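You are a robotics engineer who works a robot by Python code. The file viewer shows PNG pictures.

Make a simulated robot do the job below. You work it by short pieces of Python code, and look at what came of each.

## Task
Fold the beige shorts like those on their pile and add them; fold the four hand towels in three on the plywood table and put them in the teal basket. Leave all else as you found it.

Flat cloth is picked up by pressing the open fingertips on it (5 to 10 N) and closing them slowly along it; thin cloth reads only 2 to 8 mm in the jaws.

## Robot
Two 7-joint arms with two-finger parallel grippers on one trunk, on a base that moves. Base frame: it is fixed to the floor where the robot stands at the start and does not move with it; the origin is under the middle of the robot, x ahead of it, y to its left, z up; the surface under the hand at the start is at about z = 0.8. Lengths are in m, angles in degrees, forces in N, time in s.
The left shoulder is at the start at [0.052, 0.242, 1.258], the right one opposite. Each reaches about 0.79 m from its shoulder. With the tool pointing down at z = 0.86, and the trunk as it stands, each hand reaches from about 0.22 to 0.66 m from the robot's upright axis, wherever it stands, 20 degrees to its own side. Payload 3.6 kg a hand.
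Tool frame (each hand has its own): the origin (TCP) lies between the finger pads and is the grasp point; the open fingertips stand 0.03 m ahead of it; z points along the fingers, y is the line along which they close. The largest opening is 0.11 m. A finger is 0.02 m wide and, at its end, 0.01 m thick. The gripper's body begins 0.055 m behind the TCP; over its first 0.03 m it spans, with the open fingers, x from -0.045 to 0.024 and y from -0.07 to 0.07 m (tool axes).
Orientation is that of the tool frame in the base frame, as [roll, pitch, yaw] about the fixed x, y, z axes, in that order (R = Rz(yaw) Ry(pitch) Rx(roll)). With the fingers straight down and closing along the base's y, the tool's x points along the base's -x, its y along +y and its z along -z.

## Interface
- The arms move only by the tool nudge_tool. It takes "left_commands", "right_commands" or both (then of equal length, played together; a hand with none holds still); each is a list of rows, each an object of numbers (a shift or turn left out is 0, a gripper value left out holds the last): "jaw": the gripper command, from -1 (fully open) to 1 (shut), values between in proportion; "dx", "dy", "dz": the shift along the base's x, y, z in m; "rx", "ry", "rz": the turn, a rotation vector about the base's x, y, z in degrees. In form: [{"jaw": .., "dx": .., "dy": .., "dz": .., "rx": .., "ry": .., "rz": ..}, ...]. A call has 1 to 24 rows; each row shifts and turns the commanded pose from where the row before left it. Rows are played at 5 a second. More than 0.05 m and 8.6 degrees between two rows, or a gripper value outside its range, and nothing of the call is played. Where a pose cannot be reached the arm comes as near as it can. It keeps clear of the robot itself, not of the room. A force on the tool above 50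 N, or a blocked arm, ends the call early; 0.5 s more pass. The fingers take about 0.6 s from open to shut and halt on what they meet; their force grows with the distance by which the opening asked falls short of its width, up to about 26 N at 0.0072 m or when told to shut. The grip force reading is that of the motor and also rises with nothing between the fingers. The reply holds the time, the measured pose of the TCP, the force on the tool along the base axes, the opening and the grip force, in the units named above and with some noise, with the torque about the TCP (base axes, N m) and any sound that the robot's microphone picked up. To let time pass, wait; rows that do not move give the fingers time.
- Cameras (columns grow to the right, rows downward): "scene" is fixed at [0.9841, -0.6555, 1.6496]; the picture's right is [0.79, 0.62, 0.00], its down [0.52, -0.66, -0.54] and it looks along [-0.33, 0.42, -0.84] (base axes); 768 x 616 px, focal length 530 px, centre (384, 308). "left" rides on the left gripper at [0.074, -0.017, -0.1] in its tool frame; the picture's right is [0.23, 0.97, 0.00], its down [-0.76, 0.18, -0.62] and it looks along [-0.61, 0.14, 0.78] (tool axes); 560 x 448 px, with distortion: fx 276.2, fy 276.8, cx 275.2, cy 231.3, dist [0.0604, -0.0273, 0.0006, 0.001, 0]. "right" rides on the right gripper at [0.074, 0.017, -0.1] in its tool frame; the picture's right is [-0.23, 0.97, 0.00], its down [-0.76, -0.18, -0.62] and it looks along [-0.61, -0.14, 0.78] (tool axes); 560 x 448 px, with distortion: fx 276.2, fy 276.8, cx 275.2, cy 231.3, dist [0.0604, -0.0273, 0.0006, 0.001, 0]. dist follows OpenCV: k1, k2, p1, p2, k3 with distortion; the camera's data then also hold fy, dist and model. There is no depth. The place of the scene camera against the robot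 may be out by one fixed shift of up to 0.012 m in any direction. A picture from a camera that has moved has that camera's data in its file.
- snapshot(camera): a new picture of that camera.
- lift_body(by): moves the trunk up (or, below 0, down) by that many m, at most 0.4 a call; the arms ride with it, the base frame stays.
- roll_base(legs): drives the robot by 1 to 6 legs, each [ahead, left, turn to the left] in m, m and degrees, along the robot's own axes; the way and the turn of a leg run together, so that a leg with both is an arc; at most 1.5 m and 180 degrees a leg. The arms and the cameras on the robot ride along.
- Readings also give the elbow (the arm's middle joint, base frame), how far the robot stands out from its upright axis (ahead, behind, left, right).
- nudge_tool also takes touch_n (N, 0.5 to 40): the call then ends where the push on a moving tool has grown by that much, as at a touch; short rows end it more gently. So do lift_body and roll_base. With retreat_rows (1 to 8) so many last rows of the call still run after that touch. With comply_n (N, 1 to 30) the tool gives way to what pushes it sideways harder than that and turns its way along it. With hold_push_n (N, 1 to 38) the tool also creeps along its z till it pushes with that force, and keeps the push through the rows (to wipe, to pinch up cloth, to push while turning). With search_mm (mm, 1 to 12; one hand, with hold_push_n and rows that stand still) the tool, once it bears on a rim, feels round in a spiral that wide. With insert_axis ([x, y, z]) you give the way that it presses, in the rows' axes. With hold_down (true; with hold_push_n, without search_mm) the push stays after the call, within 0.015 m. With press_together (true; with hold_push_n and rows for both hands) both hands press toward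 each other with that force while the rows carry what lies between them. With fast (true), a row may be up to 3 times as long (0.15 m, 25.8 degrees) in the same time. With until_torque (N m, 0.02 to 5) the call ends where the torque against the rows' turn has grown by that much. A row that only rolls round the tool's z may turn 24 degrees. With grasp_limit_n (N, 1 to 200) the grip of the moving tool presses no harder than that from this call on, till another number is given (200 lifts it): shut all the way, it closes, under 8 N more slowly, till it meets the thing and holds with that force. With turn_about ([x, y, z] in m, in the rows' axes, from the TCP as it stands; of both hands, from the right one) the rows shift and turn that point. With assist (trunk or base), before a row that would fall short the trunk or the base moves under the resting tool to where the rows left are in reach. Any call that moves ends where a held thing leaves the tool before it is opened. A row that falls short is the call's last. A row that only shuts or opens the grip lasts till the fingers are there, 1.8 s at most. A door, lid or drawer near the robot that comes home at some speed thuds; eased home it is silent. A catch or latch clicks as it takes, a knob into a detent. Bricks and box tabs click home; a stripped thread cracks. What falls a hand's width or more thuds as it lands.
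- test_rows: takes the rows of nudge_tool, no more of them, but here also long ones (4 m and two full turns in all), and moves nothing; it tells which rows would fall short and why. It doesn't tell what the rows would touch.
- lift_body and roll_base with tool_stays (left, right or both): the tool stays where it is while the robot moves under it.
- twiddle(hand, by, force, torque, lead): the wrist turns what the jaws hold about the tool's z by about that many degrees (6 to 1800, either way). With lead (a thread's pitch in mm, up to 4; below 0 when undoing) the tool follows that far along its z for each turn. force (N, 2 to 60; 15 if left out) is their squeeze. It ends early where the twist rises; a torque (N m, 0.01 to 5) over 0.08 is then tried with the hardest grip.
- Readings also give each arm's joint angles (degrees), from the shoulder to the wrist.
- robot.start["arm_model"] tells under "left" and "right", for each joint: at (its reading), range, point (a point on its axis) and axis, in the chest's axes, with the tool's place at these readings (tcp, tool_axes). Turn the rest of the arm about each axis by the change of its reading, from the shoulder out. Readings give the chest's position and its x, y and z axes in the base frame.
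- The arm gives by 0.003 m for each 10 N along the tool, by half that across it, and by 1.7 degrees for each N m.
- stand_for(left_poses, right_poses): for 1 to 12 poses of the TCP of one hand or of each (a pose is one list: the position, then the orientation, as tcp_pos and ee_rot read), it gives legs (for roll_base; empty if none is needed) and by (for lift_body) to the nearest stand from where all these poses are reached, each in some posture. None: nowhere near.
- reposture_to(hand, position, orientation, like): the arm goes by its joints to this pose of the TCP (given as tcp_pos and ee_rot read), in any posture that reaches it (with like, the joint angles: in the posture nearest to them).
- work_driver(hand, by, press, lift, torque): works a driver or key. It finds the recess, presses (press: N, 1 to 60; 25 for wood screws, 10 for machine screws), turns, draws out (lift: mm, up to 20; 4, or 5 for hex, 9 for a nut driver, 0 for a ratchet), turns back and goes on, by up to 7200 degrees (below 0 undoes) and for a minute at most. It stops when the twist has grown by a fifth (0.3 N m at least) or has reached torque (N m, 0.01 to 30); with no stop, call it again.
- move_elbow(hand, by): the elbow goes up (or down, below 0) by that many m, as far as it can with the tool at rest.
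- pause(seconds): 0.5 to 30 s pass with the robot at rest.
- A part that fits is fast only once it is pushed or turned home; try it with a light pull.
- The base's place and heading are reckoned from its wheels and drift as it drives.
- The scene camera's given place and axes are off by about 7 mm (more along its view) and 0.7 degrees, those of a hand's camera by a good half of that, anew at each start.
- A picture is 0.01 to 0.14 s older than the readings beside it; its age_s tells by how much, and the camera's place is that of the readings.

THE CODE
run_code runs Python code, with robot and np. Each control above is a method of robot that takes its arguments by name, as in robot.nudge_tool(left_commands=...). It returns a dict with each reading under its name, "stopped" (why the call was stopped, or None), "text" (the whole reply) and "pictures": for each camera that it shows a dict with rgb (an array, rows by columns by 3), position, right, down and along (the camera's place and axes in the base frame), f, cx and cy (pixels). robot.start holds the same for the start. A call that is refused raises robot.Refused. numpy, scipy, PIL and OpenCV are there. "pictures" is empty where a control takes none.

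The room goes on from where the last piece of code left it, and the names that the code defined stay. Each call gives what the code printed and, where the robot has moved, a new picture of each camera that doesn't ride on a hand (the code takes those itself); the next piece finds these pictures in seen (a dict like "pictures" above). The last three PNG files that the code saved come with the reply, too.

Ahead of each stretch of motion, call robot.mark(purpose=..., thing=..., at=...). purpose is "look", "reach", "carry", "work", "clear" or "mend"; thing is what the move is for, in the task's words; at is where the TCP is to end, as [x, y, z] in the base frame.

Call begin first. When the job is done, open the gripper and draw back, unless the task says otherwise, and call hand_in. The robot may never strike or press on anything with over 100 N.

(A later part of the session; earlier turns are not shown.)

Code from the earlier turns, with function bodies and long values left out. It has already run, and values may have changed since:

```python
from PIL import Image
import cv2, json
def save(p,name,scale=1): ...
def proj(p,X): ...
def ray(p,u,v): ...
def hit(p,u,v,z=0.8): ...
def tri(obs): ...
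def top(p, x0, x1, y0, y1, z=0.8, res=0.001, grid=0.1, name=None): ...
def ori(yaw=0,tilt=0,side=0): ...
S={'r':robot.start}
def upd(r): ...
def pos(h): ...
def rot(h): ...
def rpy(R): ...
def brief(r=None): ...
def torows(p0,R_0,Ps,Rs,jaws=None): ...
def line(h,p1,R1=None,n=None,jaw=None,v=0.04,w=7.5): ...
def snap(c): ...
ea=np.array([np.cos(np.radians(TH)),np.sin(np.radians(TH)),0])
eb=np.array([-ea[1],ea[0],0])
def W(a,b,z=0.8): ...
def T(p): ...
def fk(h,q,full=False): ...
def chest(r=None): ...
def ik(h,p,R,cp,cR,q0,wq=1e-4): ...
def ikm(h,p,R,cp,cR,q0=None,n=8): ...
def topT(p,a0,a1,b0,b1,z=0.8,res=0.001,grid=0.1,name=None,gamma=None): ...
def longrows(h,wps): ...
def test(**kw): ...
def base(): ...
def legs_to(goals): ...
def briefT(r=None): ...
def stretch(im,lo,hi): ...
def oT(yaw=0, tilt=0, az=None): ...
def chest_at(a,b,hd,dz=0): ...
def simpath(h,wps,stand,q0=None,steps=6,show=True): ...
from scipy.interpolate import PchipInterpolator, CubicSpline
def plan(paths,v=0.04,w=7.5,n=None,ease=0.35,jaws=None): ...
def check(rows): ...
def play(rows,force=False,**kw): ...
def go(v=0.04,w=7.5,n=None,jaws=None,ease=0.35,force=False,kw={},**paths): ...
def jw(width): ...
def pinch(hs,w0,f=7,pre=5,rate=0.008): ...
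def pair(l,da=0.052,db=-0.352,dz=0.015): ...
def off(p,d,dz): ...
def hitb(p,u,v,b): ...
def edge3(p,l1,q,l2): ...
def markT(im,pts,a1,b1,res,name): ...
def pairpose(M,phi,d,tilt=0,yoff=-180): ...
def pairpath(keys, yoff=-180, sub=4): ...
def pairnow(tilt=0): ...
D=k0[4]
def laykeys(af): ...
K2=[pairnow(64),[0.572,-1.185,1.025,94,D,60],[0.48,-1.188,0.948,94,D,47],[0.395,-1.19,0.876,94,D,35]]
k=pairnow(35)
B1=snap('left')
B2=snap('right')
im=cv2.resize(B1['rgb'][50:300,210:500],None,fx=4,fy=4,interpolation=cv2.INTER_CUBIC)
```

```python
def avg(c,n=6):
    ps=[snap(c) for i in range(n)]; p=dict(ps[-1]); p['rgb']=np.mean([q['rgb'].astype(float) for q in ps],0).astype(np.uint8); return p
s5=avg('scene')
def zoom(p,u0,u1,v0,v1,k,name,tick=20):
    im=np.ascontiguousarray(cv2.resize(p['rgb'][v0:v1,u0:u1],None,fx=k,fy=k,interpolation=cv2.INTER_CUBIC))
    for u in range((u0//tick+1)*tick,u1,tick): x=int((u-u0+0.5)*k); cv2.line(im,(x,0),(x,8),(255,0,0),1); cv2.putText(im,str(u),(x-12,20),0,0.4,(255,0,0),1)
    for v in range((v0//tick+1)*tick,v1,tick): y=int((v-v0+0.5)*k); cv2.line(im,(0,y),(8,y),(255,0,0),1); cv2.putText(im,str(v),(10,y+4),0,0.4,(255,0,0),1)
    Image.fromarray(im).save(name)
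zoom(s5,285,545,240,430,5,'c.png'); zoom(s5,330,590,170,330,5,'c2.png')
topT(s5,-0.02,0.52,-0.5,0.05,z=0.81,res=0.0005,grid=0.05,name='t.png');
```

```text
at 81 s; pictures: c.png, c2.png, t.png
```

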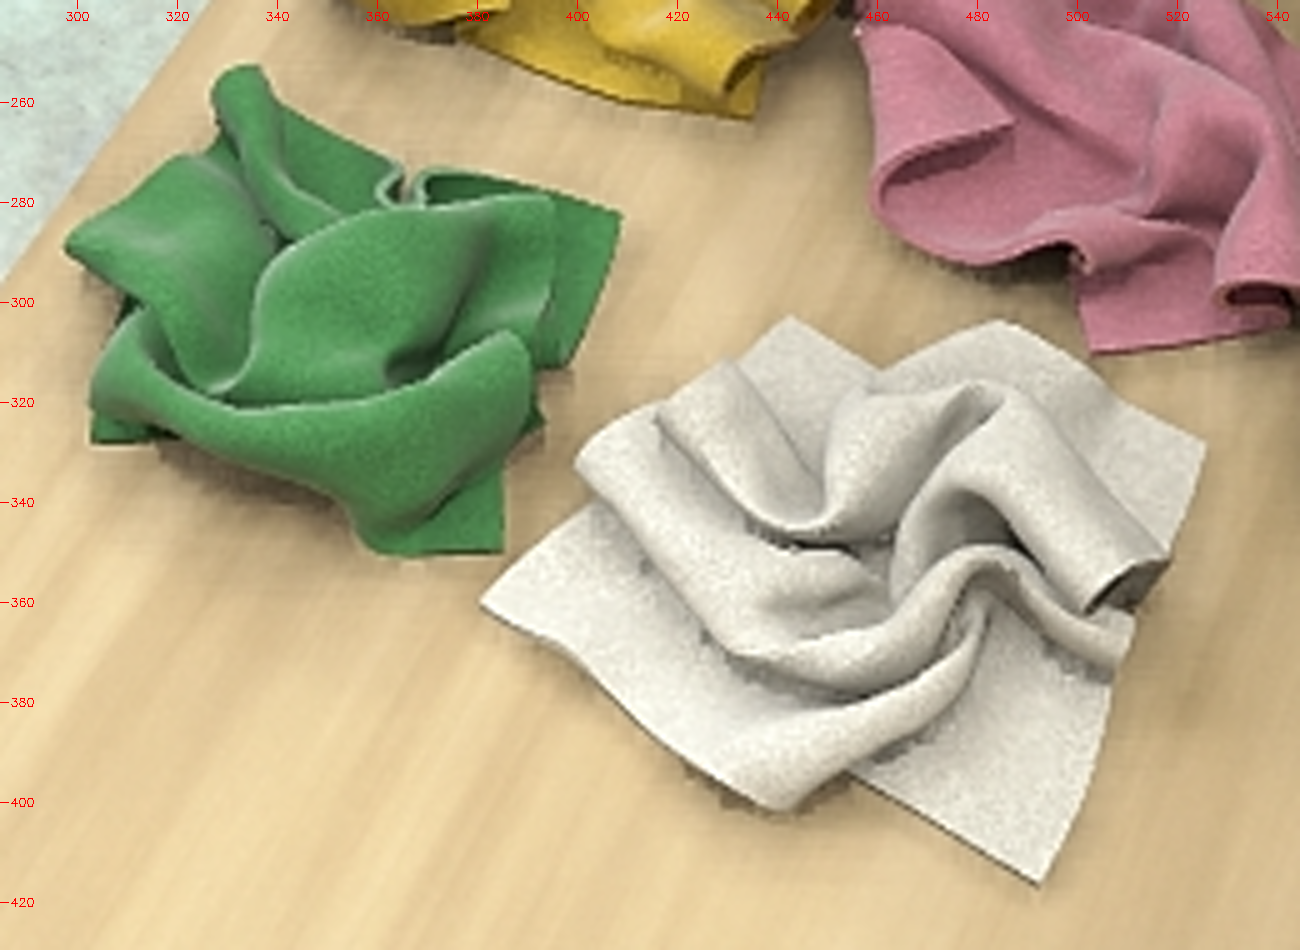

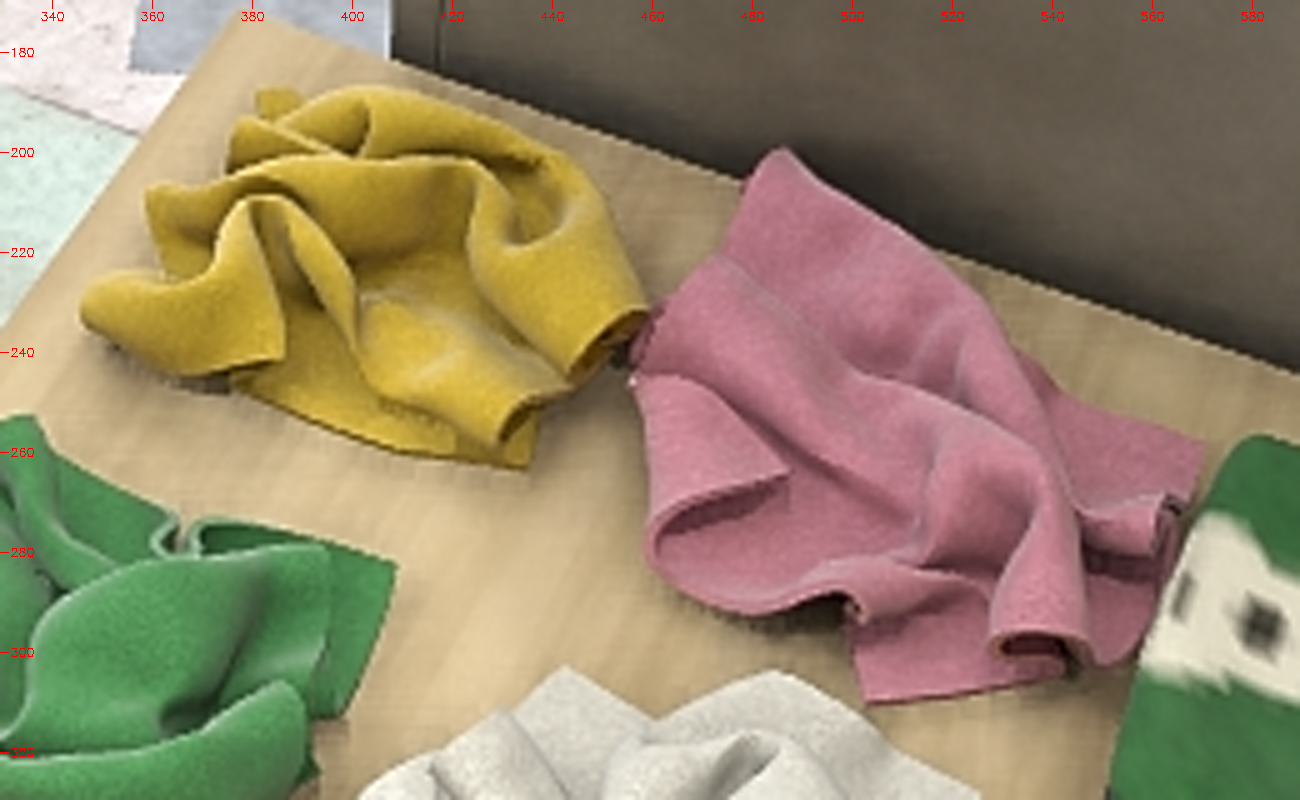

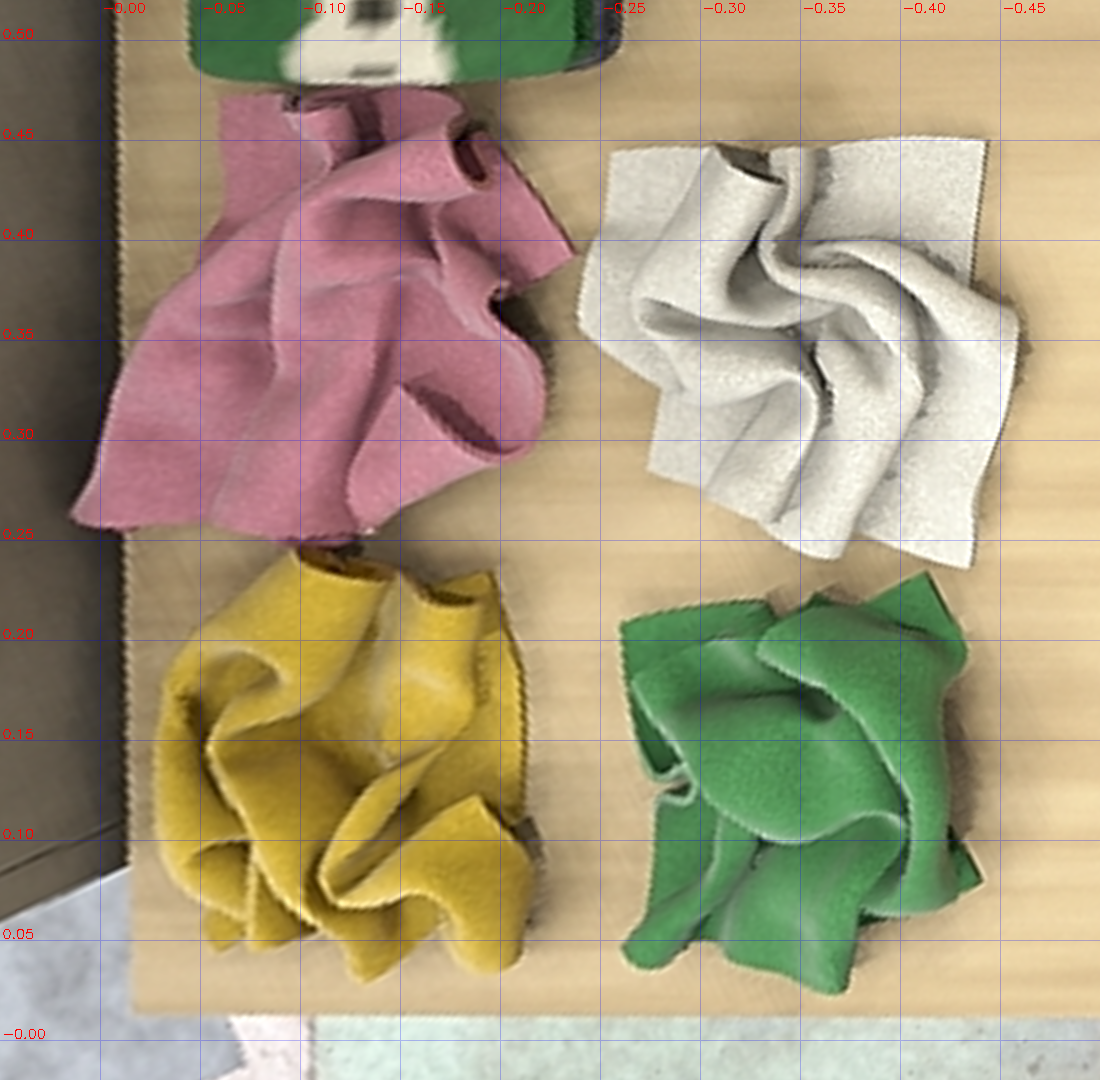

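```python
stp=(-0.195,-0.43,10,-0.08)
ql=simpath('left',[(W(0.245,-0.39,0.92),oT(-5)),(W(0.245,-0.39,0.83),oT(-5)),(W(0.24,-0.39,1.0),oT(-30)),(W(0.33,-0.25,1.15),oT(-80))],stp,steps=8)
qr=simpath('right',[(W(0.41,-0.45,1.0),oT(-130)),(W(0.41,-0.395,0.92),oT(-183)),(W(0.41,-0.395,0.83),oT(-183)),(W(0.42,-0.45,1.0),oT(-210)),(W(0.38,-0.52,1.15),oT(-260))],stp,steps=8)
stf=(-0.21,-0.68,0,-0.08)
simpath('left',[(W(0.46,-0.55,1.14),oT(-90,15)),(W(0.3,-0.55,0.98),oT(-90)),(W(0.12,-0.55,0.86),oT(-90)),(W(0.3,-0.55,0.85),oT(-90)),(W(0.39,-0.55,0.83),oT(-90))],stf,q0=ql[-1][0])
simpath('right',[(W(0.46,-0.81,1.14),oT(-270,15)),(W(0.3,-0.81,0.98),oT(-270)),(W(0.12,-0.81,0.86),oT(-270)),(W(0.3,-0.81,0.85),oT(-270)),(W(0.39,-0.81,0.83),oT(-270))],stf,q0=qr[-1][0]);
```

```text
left [ 0.24 -0.39  0.92] err 0.000/0.000 [  93.    4. -100.   84.  118.  -96.   94.] elb [ 0.12 -0.13  1.16] wr [ 0.24 -0.39  1.11]
left [ 0.24 -0.39  0.83] err 0.000/0.000 [  82.    3. -102.   78.  106.  -90.   89.] elb [ 0.11 -0.14  1.1 ] wr [ 0.24 -0.39  1.02]
left [ 0.24 -0.39  1.  ] err 0.000/0.000 [  97.    6.  -90.   87.  127. -110.   77.] elb [ 0.12 -0.13  1.19] wr [ 0.24 -0.39  1.19]
left [ 0.33 -0.25  1.15] err 0.000/0.000 [ 105.   12.  -74.   61.  146. -143.   17.] elb [ 0.11 -0.09  1.24] wr [ 0.33 -0.25  1.34]
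right [ 0.41 -0.45  1.  ] err 0.000/0.000 [  96.   15.  -90.   58. -125.  111.  -34.] elb [ 0.21 -0.66  1.18] wr [ 0.41 -0.45  1.19]
right [ 0.41 -0.39  0.92] err 0.000/0.000 [  86.    3.  -84.   42. -134.  105.   19.] elb [ 0.2  -0.59  1.13] wr [ 0.41 -0.39  1.11]
right [ 0.41 -0.39  0.83] err 0.000/0.000 [  78.   -4.  -86.   26. -130.   92.   16.] elb [ 0.18 -0.56  1.09] wr [ 0.41 -0.39  1.02]
right [ 0.42 -0.45  1.  ] err 0.000/0.000 [  94.   13.  -85.   53. -131.  114.   42.] elb [ 0.21 -0.65  1.18] wr [ 0.42 -0.45  1.19]
right [ 0.38 -0.52  1.15] err 0.000/0.000 [ 109.   27.  -82.   69. -136.  137.   82.] elb [ 0.2  -0.72  1.25] wr [ 0.38 -0.52  1.34]
left [ 0.46 -0.55  1.14] err 0.000/0.000 [ 105.   -0.  -67.   24.  105. -116.  -29.] elb [ 0.15 -0.47  1.24] wr [ 0.41 -0.55  1.32]
left [ 0.3  -0.55  0.98] err 0.000/0.000 [  86.   27.  -78.   88.  123. -121.   10.] elb [ 0.13 -0.32  1.14] wr [ 0.3  -0.55  1.17]
left [ 0.12 -0.55  0.86] err 0.000/0.000 [  67.   39.  -87.  126.  100. -111.   32.] elb [ 0.07 -0.26  1.06] wr [ 0.12 -0.55  1.05]
left [ 0.3  -0.55  0.85] err 0.000/0.000 [  70.   25.  -77.   82.  102. -107.   -1.] elb [ 0.11 -0.33  1.06] wr [ 0.3  -0.55  1.04]
left [ 0.39 -0.55  0.83] err 0.000/0.000 [ 74.   8. -73.  41.  96. -99. -28.] elb [ 0.13 -0.42  1.07] wr [ 0.39 -0.55  1.02]
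right [ 0.46 -0.81  1.14] err 0.000/0.000 [ 107.    1.  -77.   24. -140.  113.   76.] elb [ 0.15 -0.9   1.25] wr [ 0.41 -0.81  1.32]
right [ 0.3  -0.81  0.98] err 0.000/0.000 [  85.   27.  -77.   88. -141.  122.  107.] elb [ 0.13 -1.04  1.13] wr [ 0.3  -0.81  1.17]
right [ 0.12 -0.81  0.86] err 0.000/0.000 [  62.   39.  -81.  126. -156.  116.  135.] elb [ 0.06 -1.09  1.04] wr [ 0.12 -0.81  1.05]
right [ 0.3  -0.81  0.85] err 0.000/0.000 [  70.   25.  -77.   82. -147.  107.  110.] elb [ 0.11 -1.03  1.06] wr [ 0.3  -0.81  1.04]
right [ 0.39 -0.81  0.83] err 0.000/0.000 [  74.    8.  -75.   41. -142.   98.   92.] elb [ 0.14 -0.94  1.07] wr [ 0.39 -0.81  1.02]
at 81 s; pictures: none, as the robot has not moved
```

```python
robot.mark(purpose='reach',thing='the white hand towel',at=list(W(0.245,-0.39,0.92)))
upd(robot.roll_base(legs=legs_to([(-0.225,-0.72,-2),(-0.195,-0.43,10)]))); briefT()
C1=snap('left');C2=snap('right')
go(left=[(W(0.243,-0.385,0.92),oT(-3))],right=[(W(0.41,-0.39,0.92),oT(-183))],jaws={'left':jw(0.06),'right':jw(0.06)}); briefT()
B1=snap('left');B2=snap('right');save(B1,'l.png',2);save(B2,'r.png',2)
```

```text
t 85.1 stopped None baseT [-0.193 -0.432] 10.6 chestz 1.1781
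  left [ 0.3128 -0.3656  0.9996] [154.6, 0.4, 126.7] F [-0.2, -0.9, -0.2] w 0.0348 g 0.1 elb [ 0.14 -0.13  1.19] q [ 102.    5.  -94.   92.  104. -111.   49.]
  right [ 0.3996 -0.5475  0.9994] [154.7, 0.0, 126.7] F [-0.7, 0.2, 0.3] w 0.0348 g 0.2 elb [ 0.18 -0.83  1.18] q [  99.   51.  -91.  106. -131.   83.  -70.]
t 90.1 stopped None baseT [-0.193 -0.433] 10.6 chestz 1.1783
  left [ 0.2438 -0.3847  0.9197] [179.9, -0.1, -171.8] F [0.6, 0.1, 0.1] w 0.0599 g 0.0 elb [ 0.14 -0.12  1.16] q [  98.    6. -100.   92.  117.  -95.  101.]
  right [ 0.4098 -0.3894  0.9205] [179.8, 0.1, 8.0] F [-0.2, 0.2, 0.3] w 0.0599 g 0.0 elb [ 0.23 -0.62  1.12] q [  87.    8.  -80.   56. -140.  110.   25.]
at 90 s; pictures: scene, l.png, r.png
```

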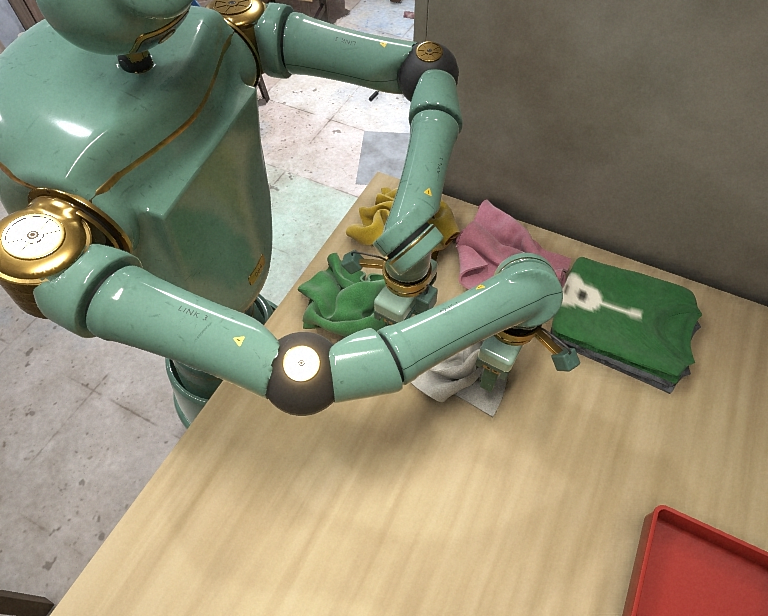

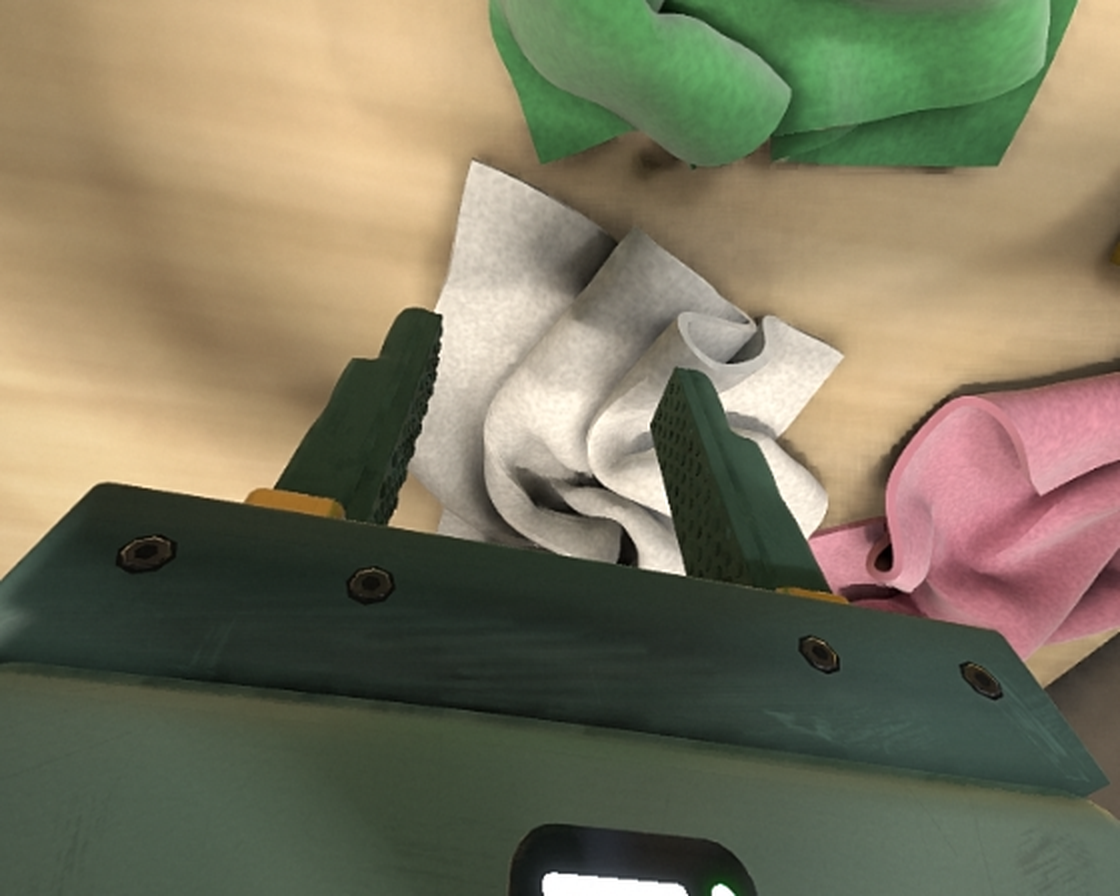

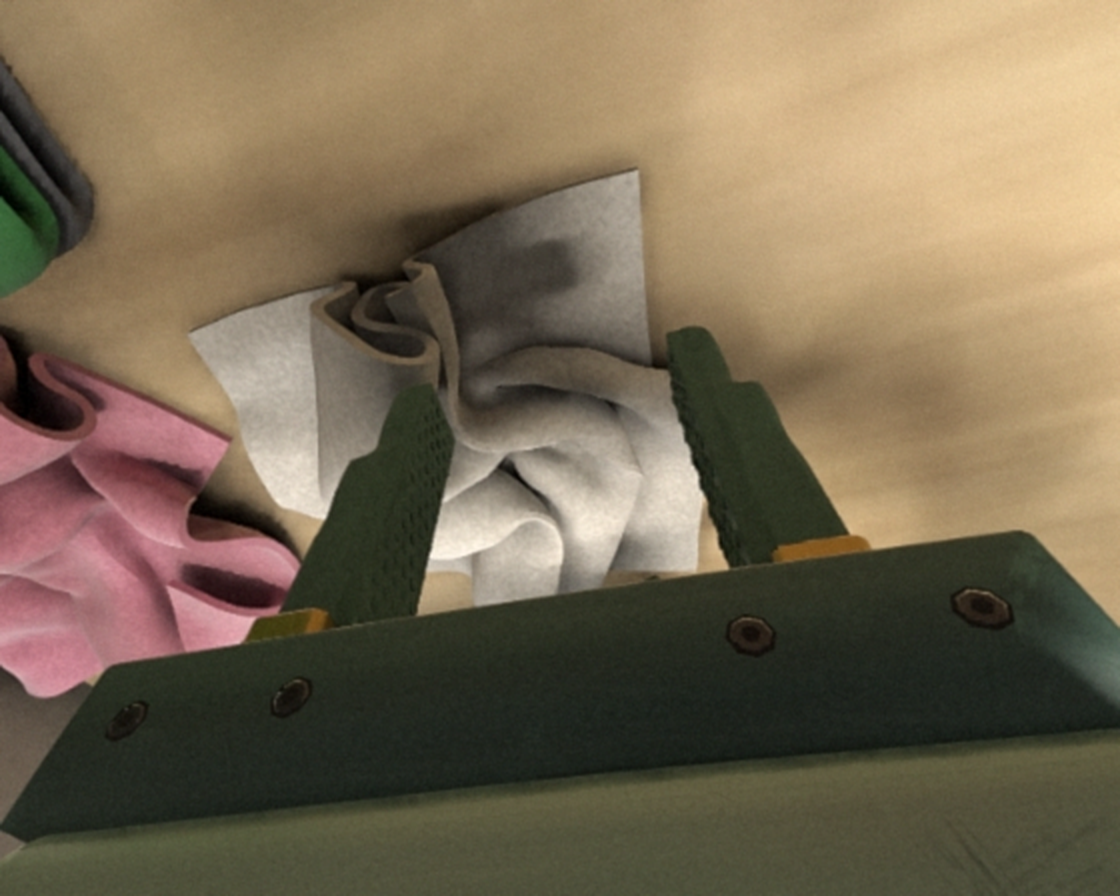

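```python
def drawgrip(im,g,a1,b1,res):
    a,b,yaw,w=g
    y=np.array([-np.sin(np.radians(yaw)),np.cos(np.radians(yaw))]); x=np.array([y[1],-y[0]])
    for s in (-1,1):
        c=[np.array([a,b])+s*y*(w/2+t)+x*u for t,u in [(0,-0.01),(0.01,-0.01),(0.01,0.01),(0,0.01)]]
        cv2.polylines(im,[np.array([[(b1-q[1])/res,(a1-q[0])/res] for q in c]).astype(np.int32)],True,(255,0,0),2)
def view(p,ca,cb,grips=(),z=0.803,half=0.13,res=0.0004,grid=0.05):
    im=topT(p,ca-half,ca+half,cb-half,cb+half,z=z,res=res,grid=grid)
    for g in grips: drawgrip(im,g,ca+half,cb+half,res)
    return im
def side(ims,name):
    h=min(i.shape[0] for i in ims); Image.fromarray(np.hstack([i[:h] for i in ims])).save(name)
gl=(0.25,-0.395,-10,0.055); gr=(0.413,-0.395,0,0.06)
side([view(B1,0.28,-0.37,[gl]),view(B2,0.38,-0.37,[gr])],'t.png')
print(T(hit(B1,472/2,160/2,0.802)),T(hit(B2,637/2,170/2,0.802)))
print('NL',T(hit(B1,843/2,356/2,0.802)),'FL',T(hit(B2,190/2,333/2,0.802)))
G1=B1
save(C1,'l.png',2);save(C2,'r.png',2)
```

```text
[ 0.21280987 -0.41688995  0.802     ] [ 0.43216621 -0.42932751  0.802     ]
NL [ 0.26056391 -0.25244161  0.802     ] FL [ 0.42363741 -0.23762534  0.802     ]
at 90 s; pictures: t.png, l.png, r.png
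```

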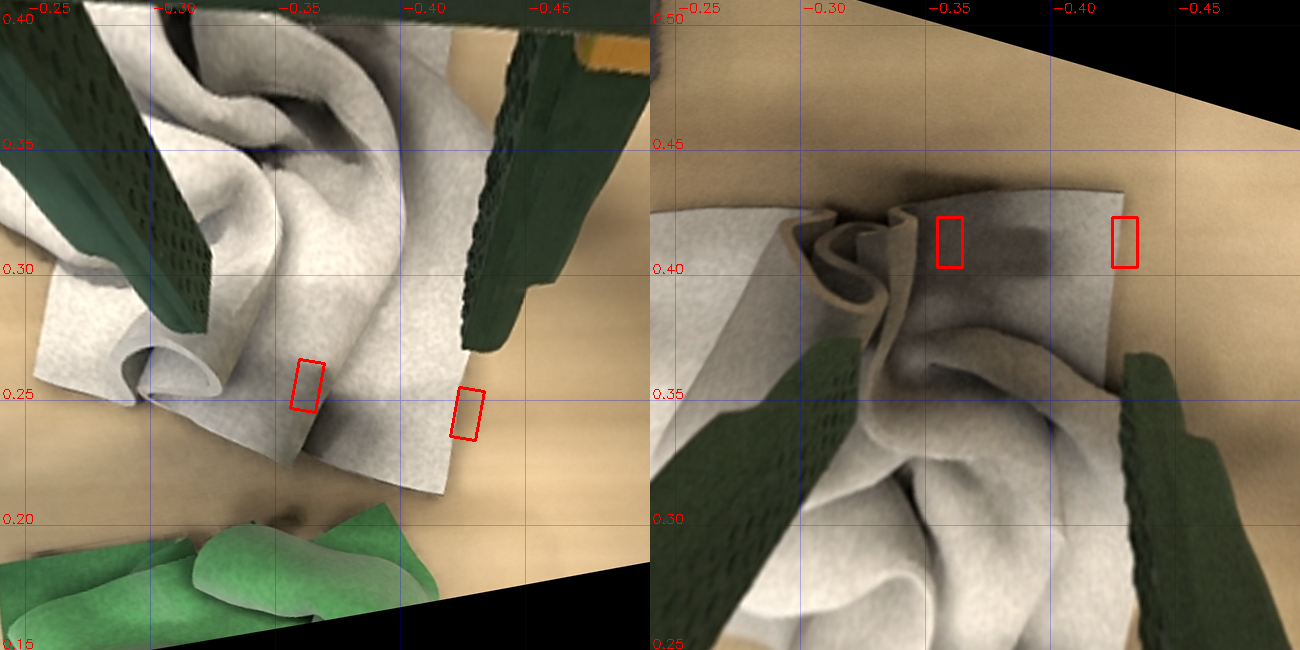

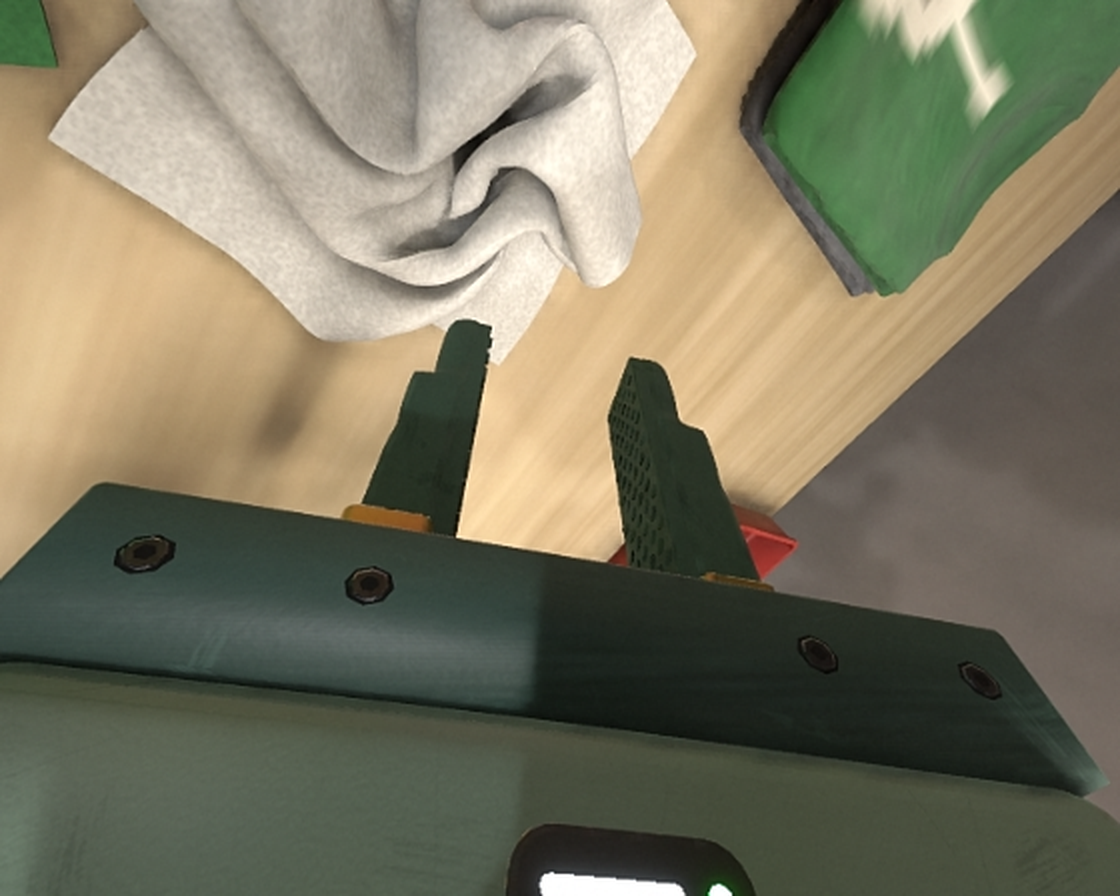

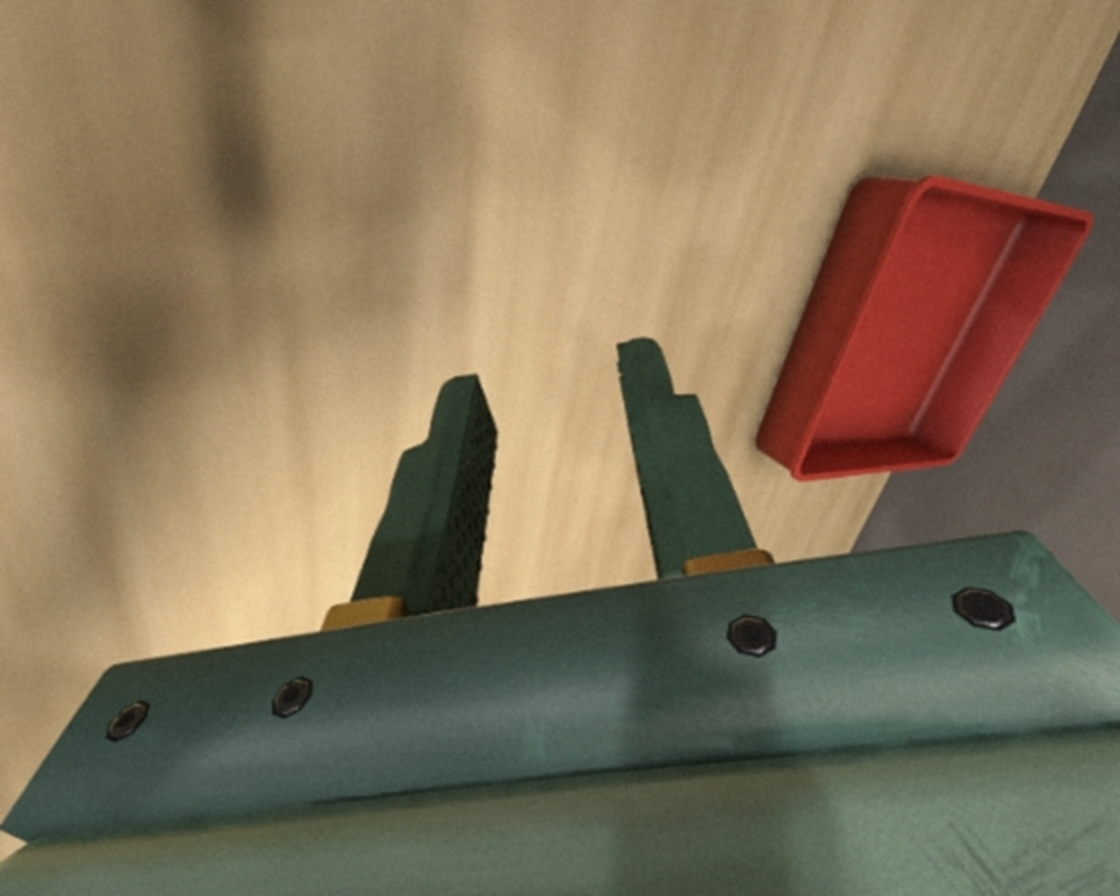

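```python
def tipoverlay(p,h,k=5):
    w=S['r'][h+'_width']; R=rot(h).as_matrix(); im=np.ascontiguousarray(cv2.resize(p['rgb'][130:280,150:410],None,fx=k,fy=k,interpolation=cv2.INTER_CUBIC))
    im=stretch(im,0,150).copy()
    for s in (-1,1):
        c=[[x,s*(w/2+t),z] for x,t,z in [(0.01,0.01,0.03),(0.01,0,0.03),(-0.01,0,0.03),(-0.01,0,0.0),(0.01,0,0.0),(0.01,0,0.03)]]
        uv=proj(p,pos(h)+np.array(c)@R.T); cv2.polylines(im,[((uv+0.5-[150,130])*k).astype(np.int32)],False,(255,0,0),1)
    return im
Image.fromarray(np.vstack([tipoverlay(B1,'left'),tipoverlay(B2,'right')])).save('c.png')
```

```text
at 90 s; pictures: c.png
```

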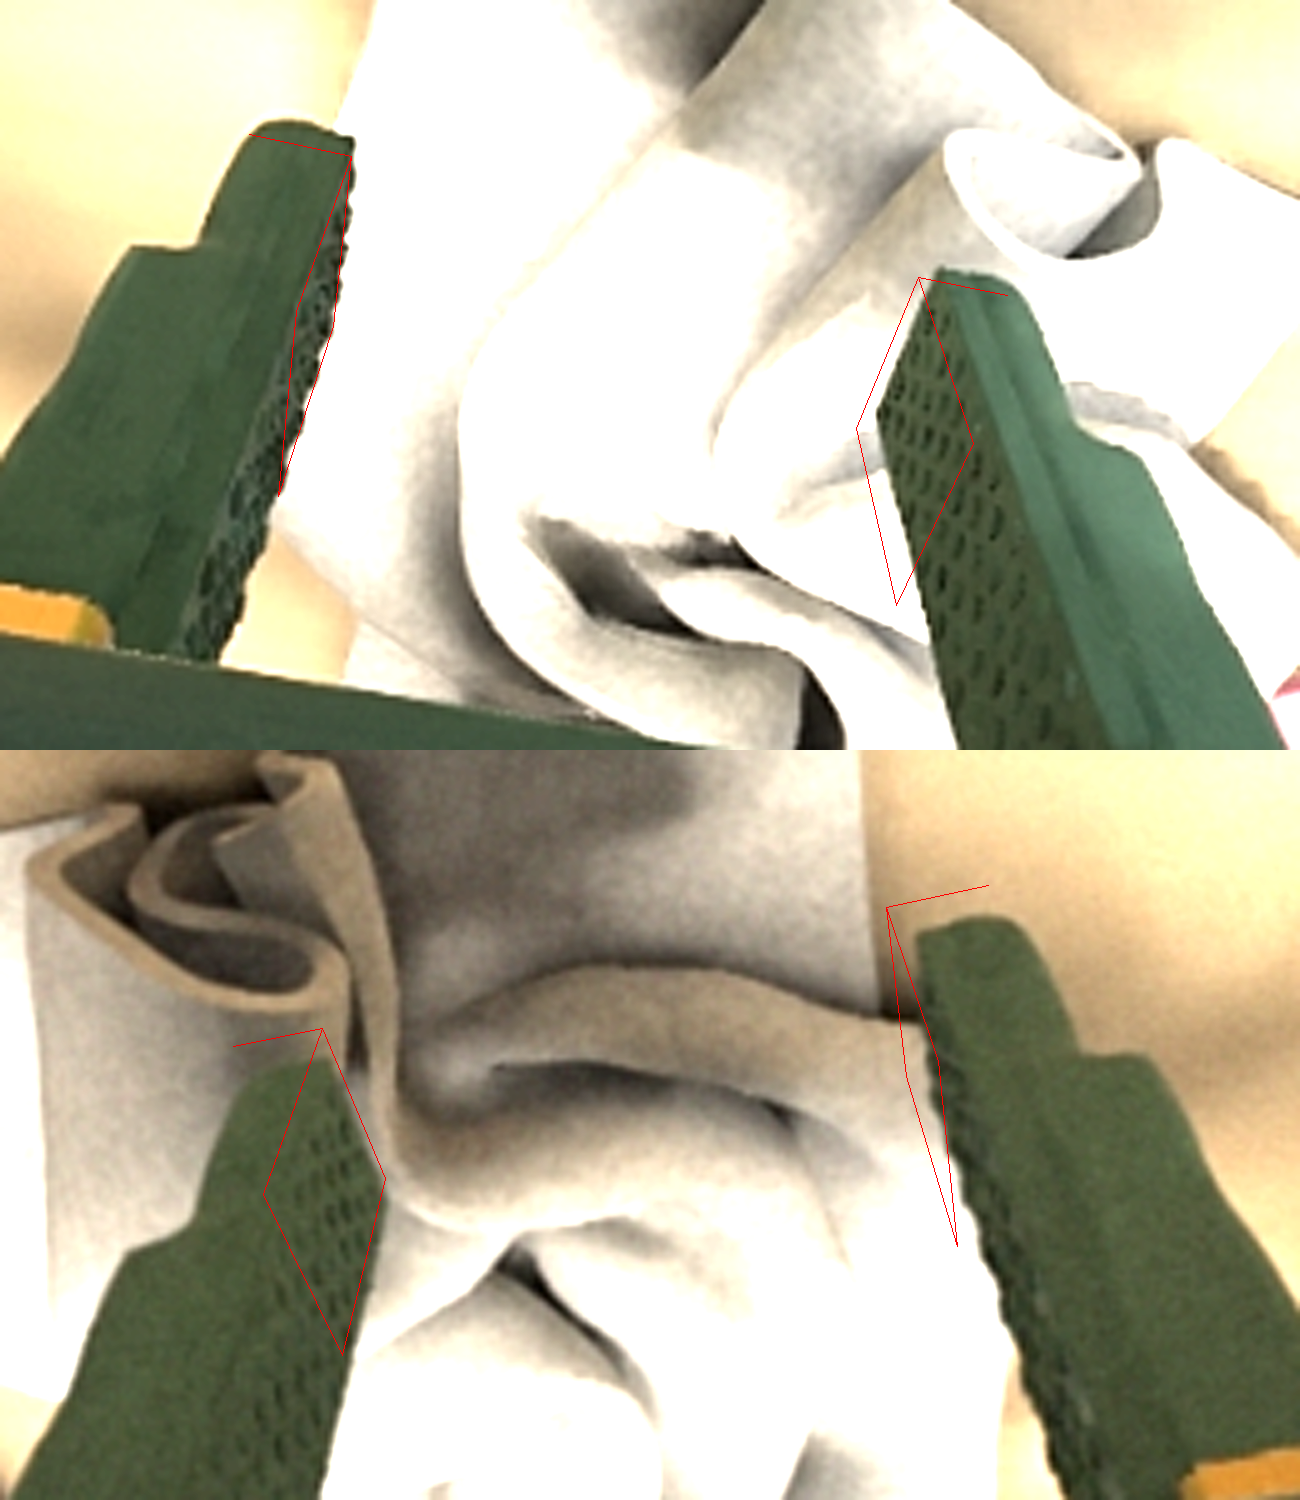

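```python
CAL={'left':(0.00105,-0.0016),'right':(0.0018,0.0029)}
def fixcam(p,c):
    p=dict(p)
    if c in CAL: p['position']=p['position']-CAL[c][0]*p['right']-CAL[c][1]*p['down']
    return p
def snap(c): return fixcam(robot.snapshot(camera=c)['pictures'][c],c)
B1=snap('left');B2=snap('right')
cN=T(hit(B1,472/2,160/2,0.803))[:2]; cF=T(hit(B2,637/2,170/2,0.803))[:2]; print(cN,cF)
yv=np.array([0.25,0.968]); 
gL=cN+0.015*np.array([0.985,-0.17])+0.033*yv
gR=cF+np.array([-0.017,0.0015])+0.033*np.array([0,1.0])
print(gL,gR)
robot.mark(purpose='reach',thing='the white hand towel',at=list(W(*gL,0.834)))
go(v=0.018,ease=0.2,left=[(W(*(gL-0.024*yv),0.88),oT(-14.5)),(W(*(gL-0.022*yv),0.843),oT(-14.5)),(W(*gL,0.84),oT(-14.5))],
   right=[(W(*gR,0.88),oT(-181)),(W(*gR,0.85),oT(-181)),(W(*gR,0.84),oT(-181))],jaws={'left':jw(0.052),'right':jw(0.052)}); briefT()
B1=snap('left');B2=snap('right'); side([B1['rgb'][60:300,130:430].repeat(2,0).repeat(2,1),B2['rgb'][60:300,130:430].repeat(2,0).repeat(2,1)],'c.png')
```

```text
[ 0.21422543 -0.417707  ] [ 0.435489   -0.42801247]
[ 0.23725043 -0.388313  ] [ 0.418489   -0.39351247]
t 92.1 stopped None baseT [-0.193 -0.433] 10.6 chestz 1.1778
  left [ 0.2369 -0.3885  0.8403] [179.9, 0.1, 176.6] F [0.1, -0.7, 0.2] w 0.0519 g 0.0 elb [ 0.14 -0.13  1.1 ] q [  87.    5. -102.   88.  105.  -92.   88.]
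  right [ 0.4183 -0.3938  0.84  ] [-180.0, -0.1, 10.4] F [-0.2, 0.5, 0.2] w 0.0519 g 0.0 elb [ 0.22 -0.6   1.08] q [  80.    4.  -80.   45. -140.   99.   21.]
at 92 s; pictures: scene, c.png
```

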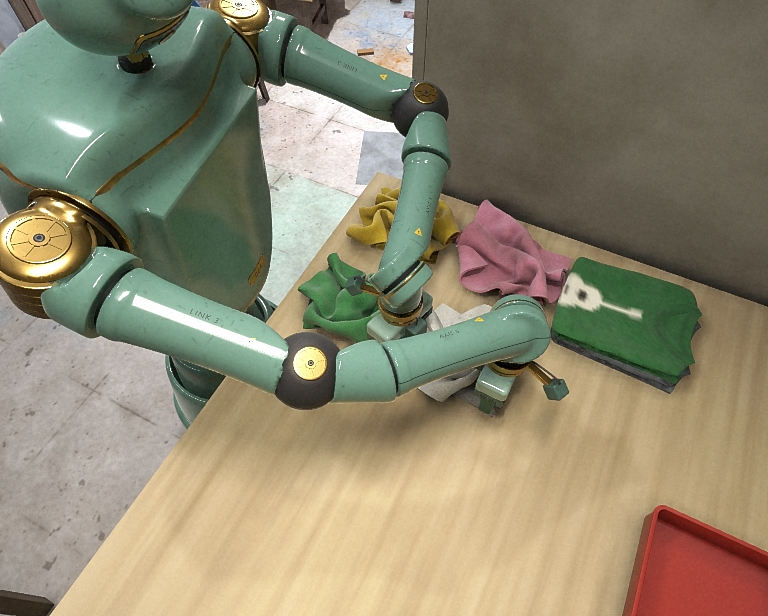

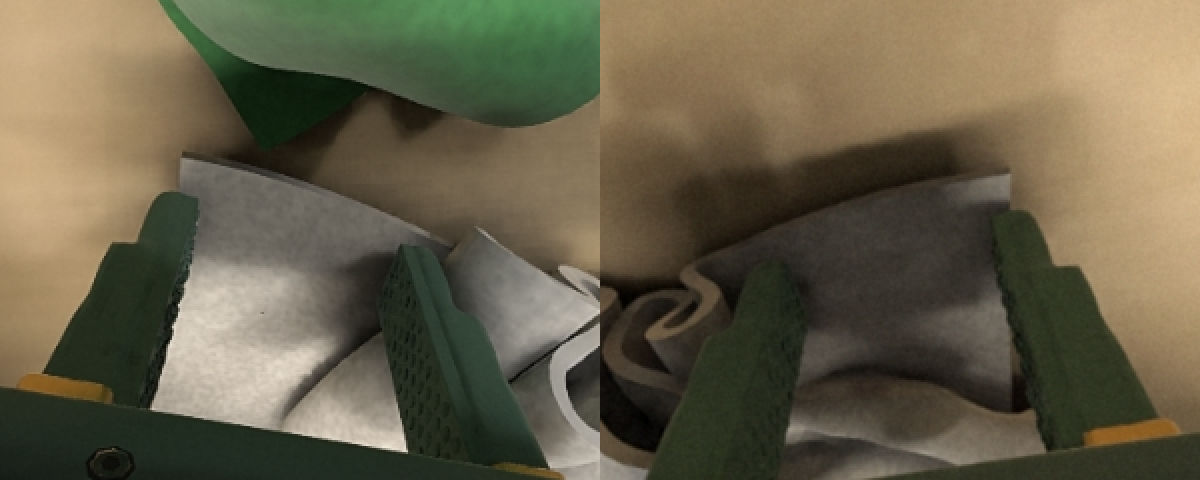

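```python
robot.mark(purpose='work',thing='the white hand towel',at=list(W(*gL,0.832)))
pinch(['left','right'],0.052,f=8,pre=5,rate=0.007); briefT()
def both(name='c.png',box=(60,300,130,430),k=2):
    global B1,B2
    B1=snap('left');B2=snap('right'); v0,v1,u0,u1=box
    side([cv2.resize(B['rgb'][v0:v1,u0:u1],None,fx=k,fy=k,interpolation=cv2.INTER_CUBIC) for B in (B1,B2)],name)
both()
```

```text
STOP stopped in row 11 (left hand): the held thing left the tool; the commanded pose is now the measured one
t 96.0 stopped stopped in row 11 (left hand): the held thing left the tool; the commanded pose is now the measured one baseT [-0.193 -0.433] 10.6 chestz 1.1777
  left [ 0.2375 -0.3879  0.8333] [-179.9, -0.1, 176.8] F [0.3, 0.1, 2.6] w 0.0116 g 1.8 elb [ 0.14 -0.13  1.1 ] q [  86.    5. -102.   87.  104.  -91.   87.]
  right [ 0.4181 -0.393   0.834 ] [-179.6, -0.1, 10.4] F [0.6, 0.3, 2.6] w 0.0146 g 1.2 elb [ 0.22 -0.6   1.07] q [  79.    4.  -80.   44. -140.   98.   21.]
at 96 s; pictures: scene, c.png
```

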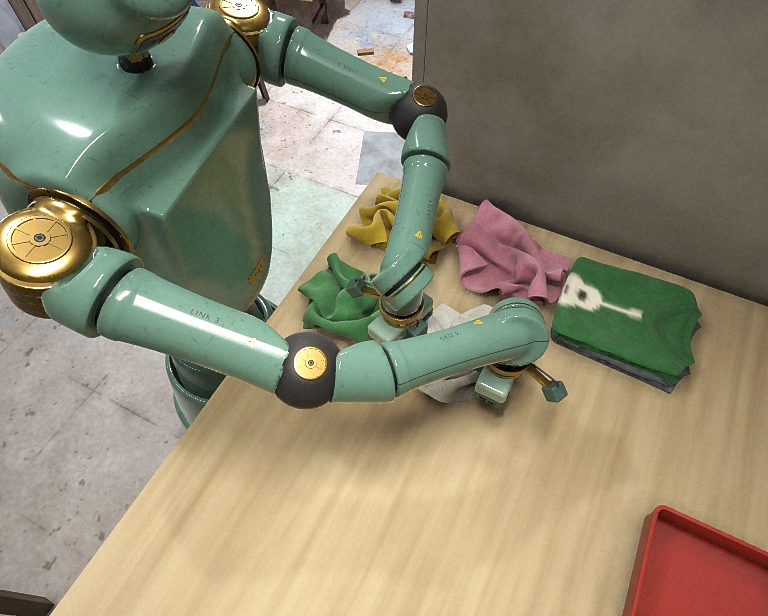

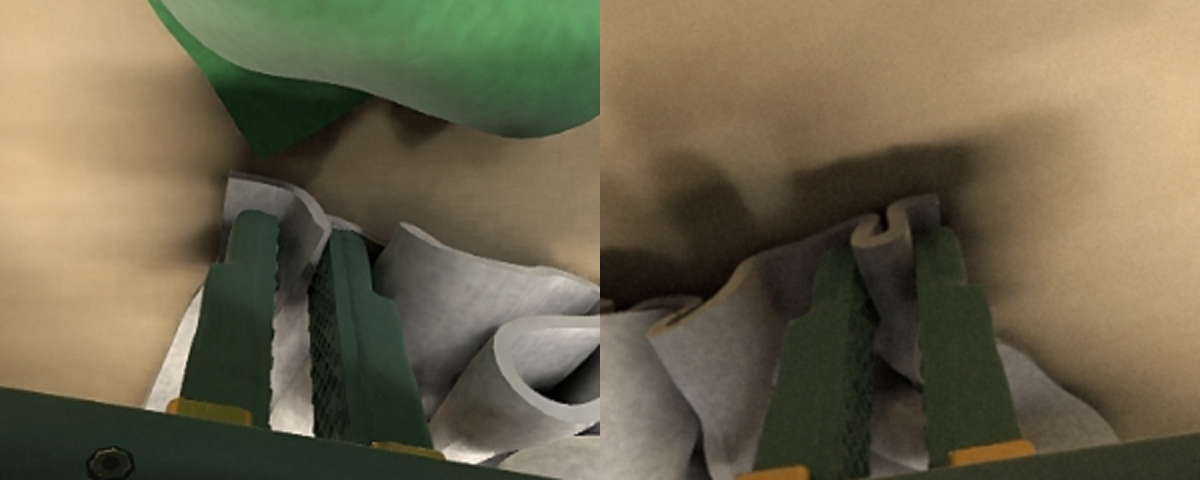

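```python
def finish(hs,f=7):
    for i in range(3):
        r=upd(robot.nudge_tool(**{h+'_commands':[{'jaw':0.9},{'jaw':1.0},{'jaw':1.0}] for h in hs},hold_push_n=f))
        if not r['stopped']: return r
        print('STOP',r['stopped'])
finish(['left','right']); briefT(); both()
```

```text
t 97.6 stopped None baseT [-0.193 -0.433] 10.6 chestz 1.1779
  left [ 0.2377 -0.3879  0.8328] [-179.9, 0.0, 176.7] F [0.2, 0.6, 6.4] w 0.0046 g 26.0 elb [ 0.13 -0.13  1.1 ] q [  86.    5. -102.   87.  104.  -91.   87.]
  right [ 0.418  -0.393   0.8332] [-179.6, 0.0, 10.4] F [-0.7, -0.5, 6.5] w 0.0089 g 26.5 elb [ 0.21 -0.59  1.07] q [  79.    4.  -80.   44. -139.   98.   21.]
at 98 s; pictures: scene, c.png
```

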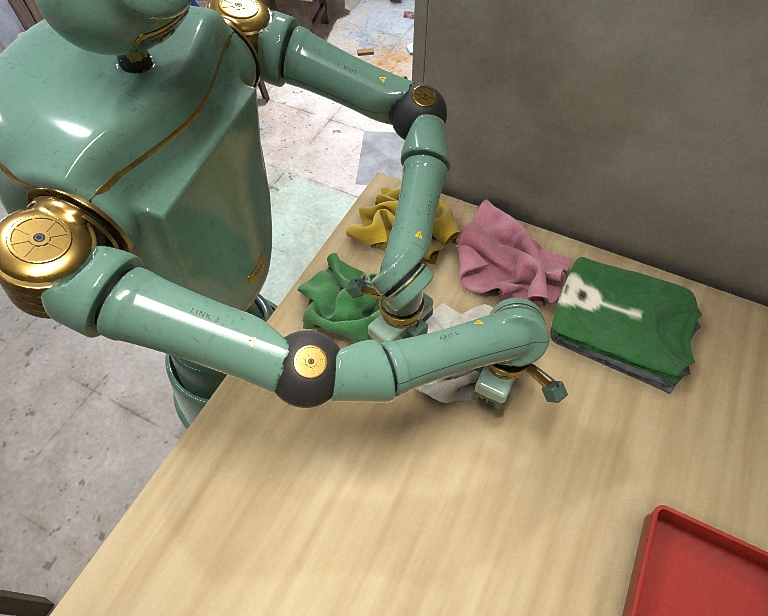

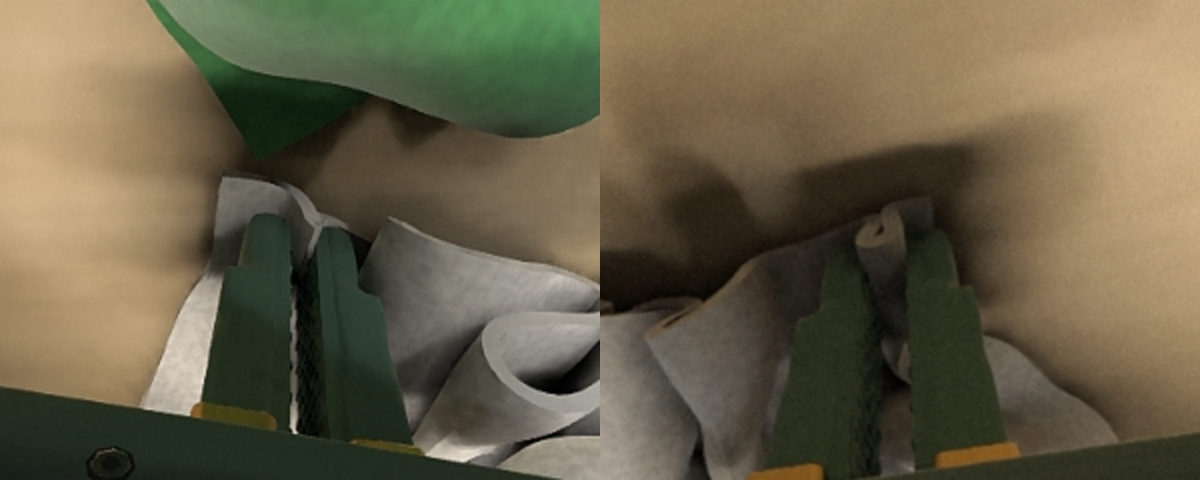

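```python
def pp(M,phi,d,tilt=0,dl=0,dr=0,dz=0):
    # phi: direction from right hand to left hand (table frame); cameras outside
    u=np.array([np.cos(np.radians(phi)),np.sin(np.radians(phi)),0]); M=np.array(M,float)
    return (W(*(M+u*d/2+[0,0,dz/2])),oT(phi-180+dl,tilt,az=phi-90)),(W(*(M-u*d/2-[0,0,dz/2])),oT(phi-360+dr,tilt,az=phi-90))
def ppath(keys,sub=3):
    keys=np.array([list(k)+[0]*(9-len(k)) for k in keys],float); f=PchipInterpolator(np.arange(len(keys)),keys)
    L=[];Rr=[]
    for x in np.linspace(0,len(keys)-1,(len(keys)-1)*sub+1)[1:]:
        k=f(x); l,r=pp(k[:3],*k[3:]); L.append(l);Rr.append(r)
    return dict(left=L,right=Rr)
def yawT(h):
    y=rot(h).as_matrix()[:,1]; return np.degrees(np.arctan2(y@eb,y@ea))-90
def wrap(x): return (x+180)%360-180
def know(tilt=0):
    l=T(pos('left'));r=T(pos('right')); M=(l+r)/2; d=l-r; phi=np.degrees(np.arctan2(d[1],d[0]))
    if phi<-90: phi+=360
    return [*M,phi,np.linalg.norm(d[:2]),tilt,wrap(yawT('left')-(phi-180)),wrap(yawT('right')-(phi-360)),d[2]]
k0=know(); print(np.round(k0,3))
robot.mark(purpose='carry',thing='the white hand towel',at=list(W(0.25,-0.40,0.97)))
play(plan(ppath([k0,[k0[0],k0[1]-0.02,0.97,k0[3],0.2,0,-3,0]],sub=1),v=0.022)); briefT(); both(box=(0,320,60,500),k=1.5)
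```

```text
[  0.328  -0.39    0.833 178.372   0.18    0.    -12.872   0.828  -0.   ]
t 99.9 stopped None baseT [-0.193 -0.433] 10.6 chestz 1.1778
  left [ 0.2273 -0.4074  0.9664] [-179.9, 0.0, -173.4] F [0.4, 0.2, -0.1] w 0.0046 g 26.2 elb [ 0.15 -0.13  1.2 ] q [103.   4. -98.  94. 124. -98. 105.]
  right [ 0.4278 -0.4142  0.9669] [179.8, -0.1, 9.5] F [-0.4, 0.1, 0.1] w 0.0086 g 26.4 elb [ 0.24 -0.63  1.15] q [  94.   11.  -82.   56. -136.  113.   19.]
at 100 s; pictures: scene, c.png
```

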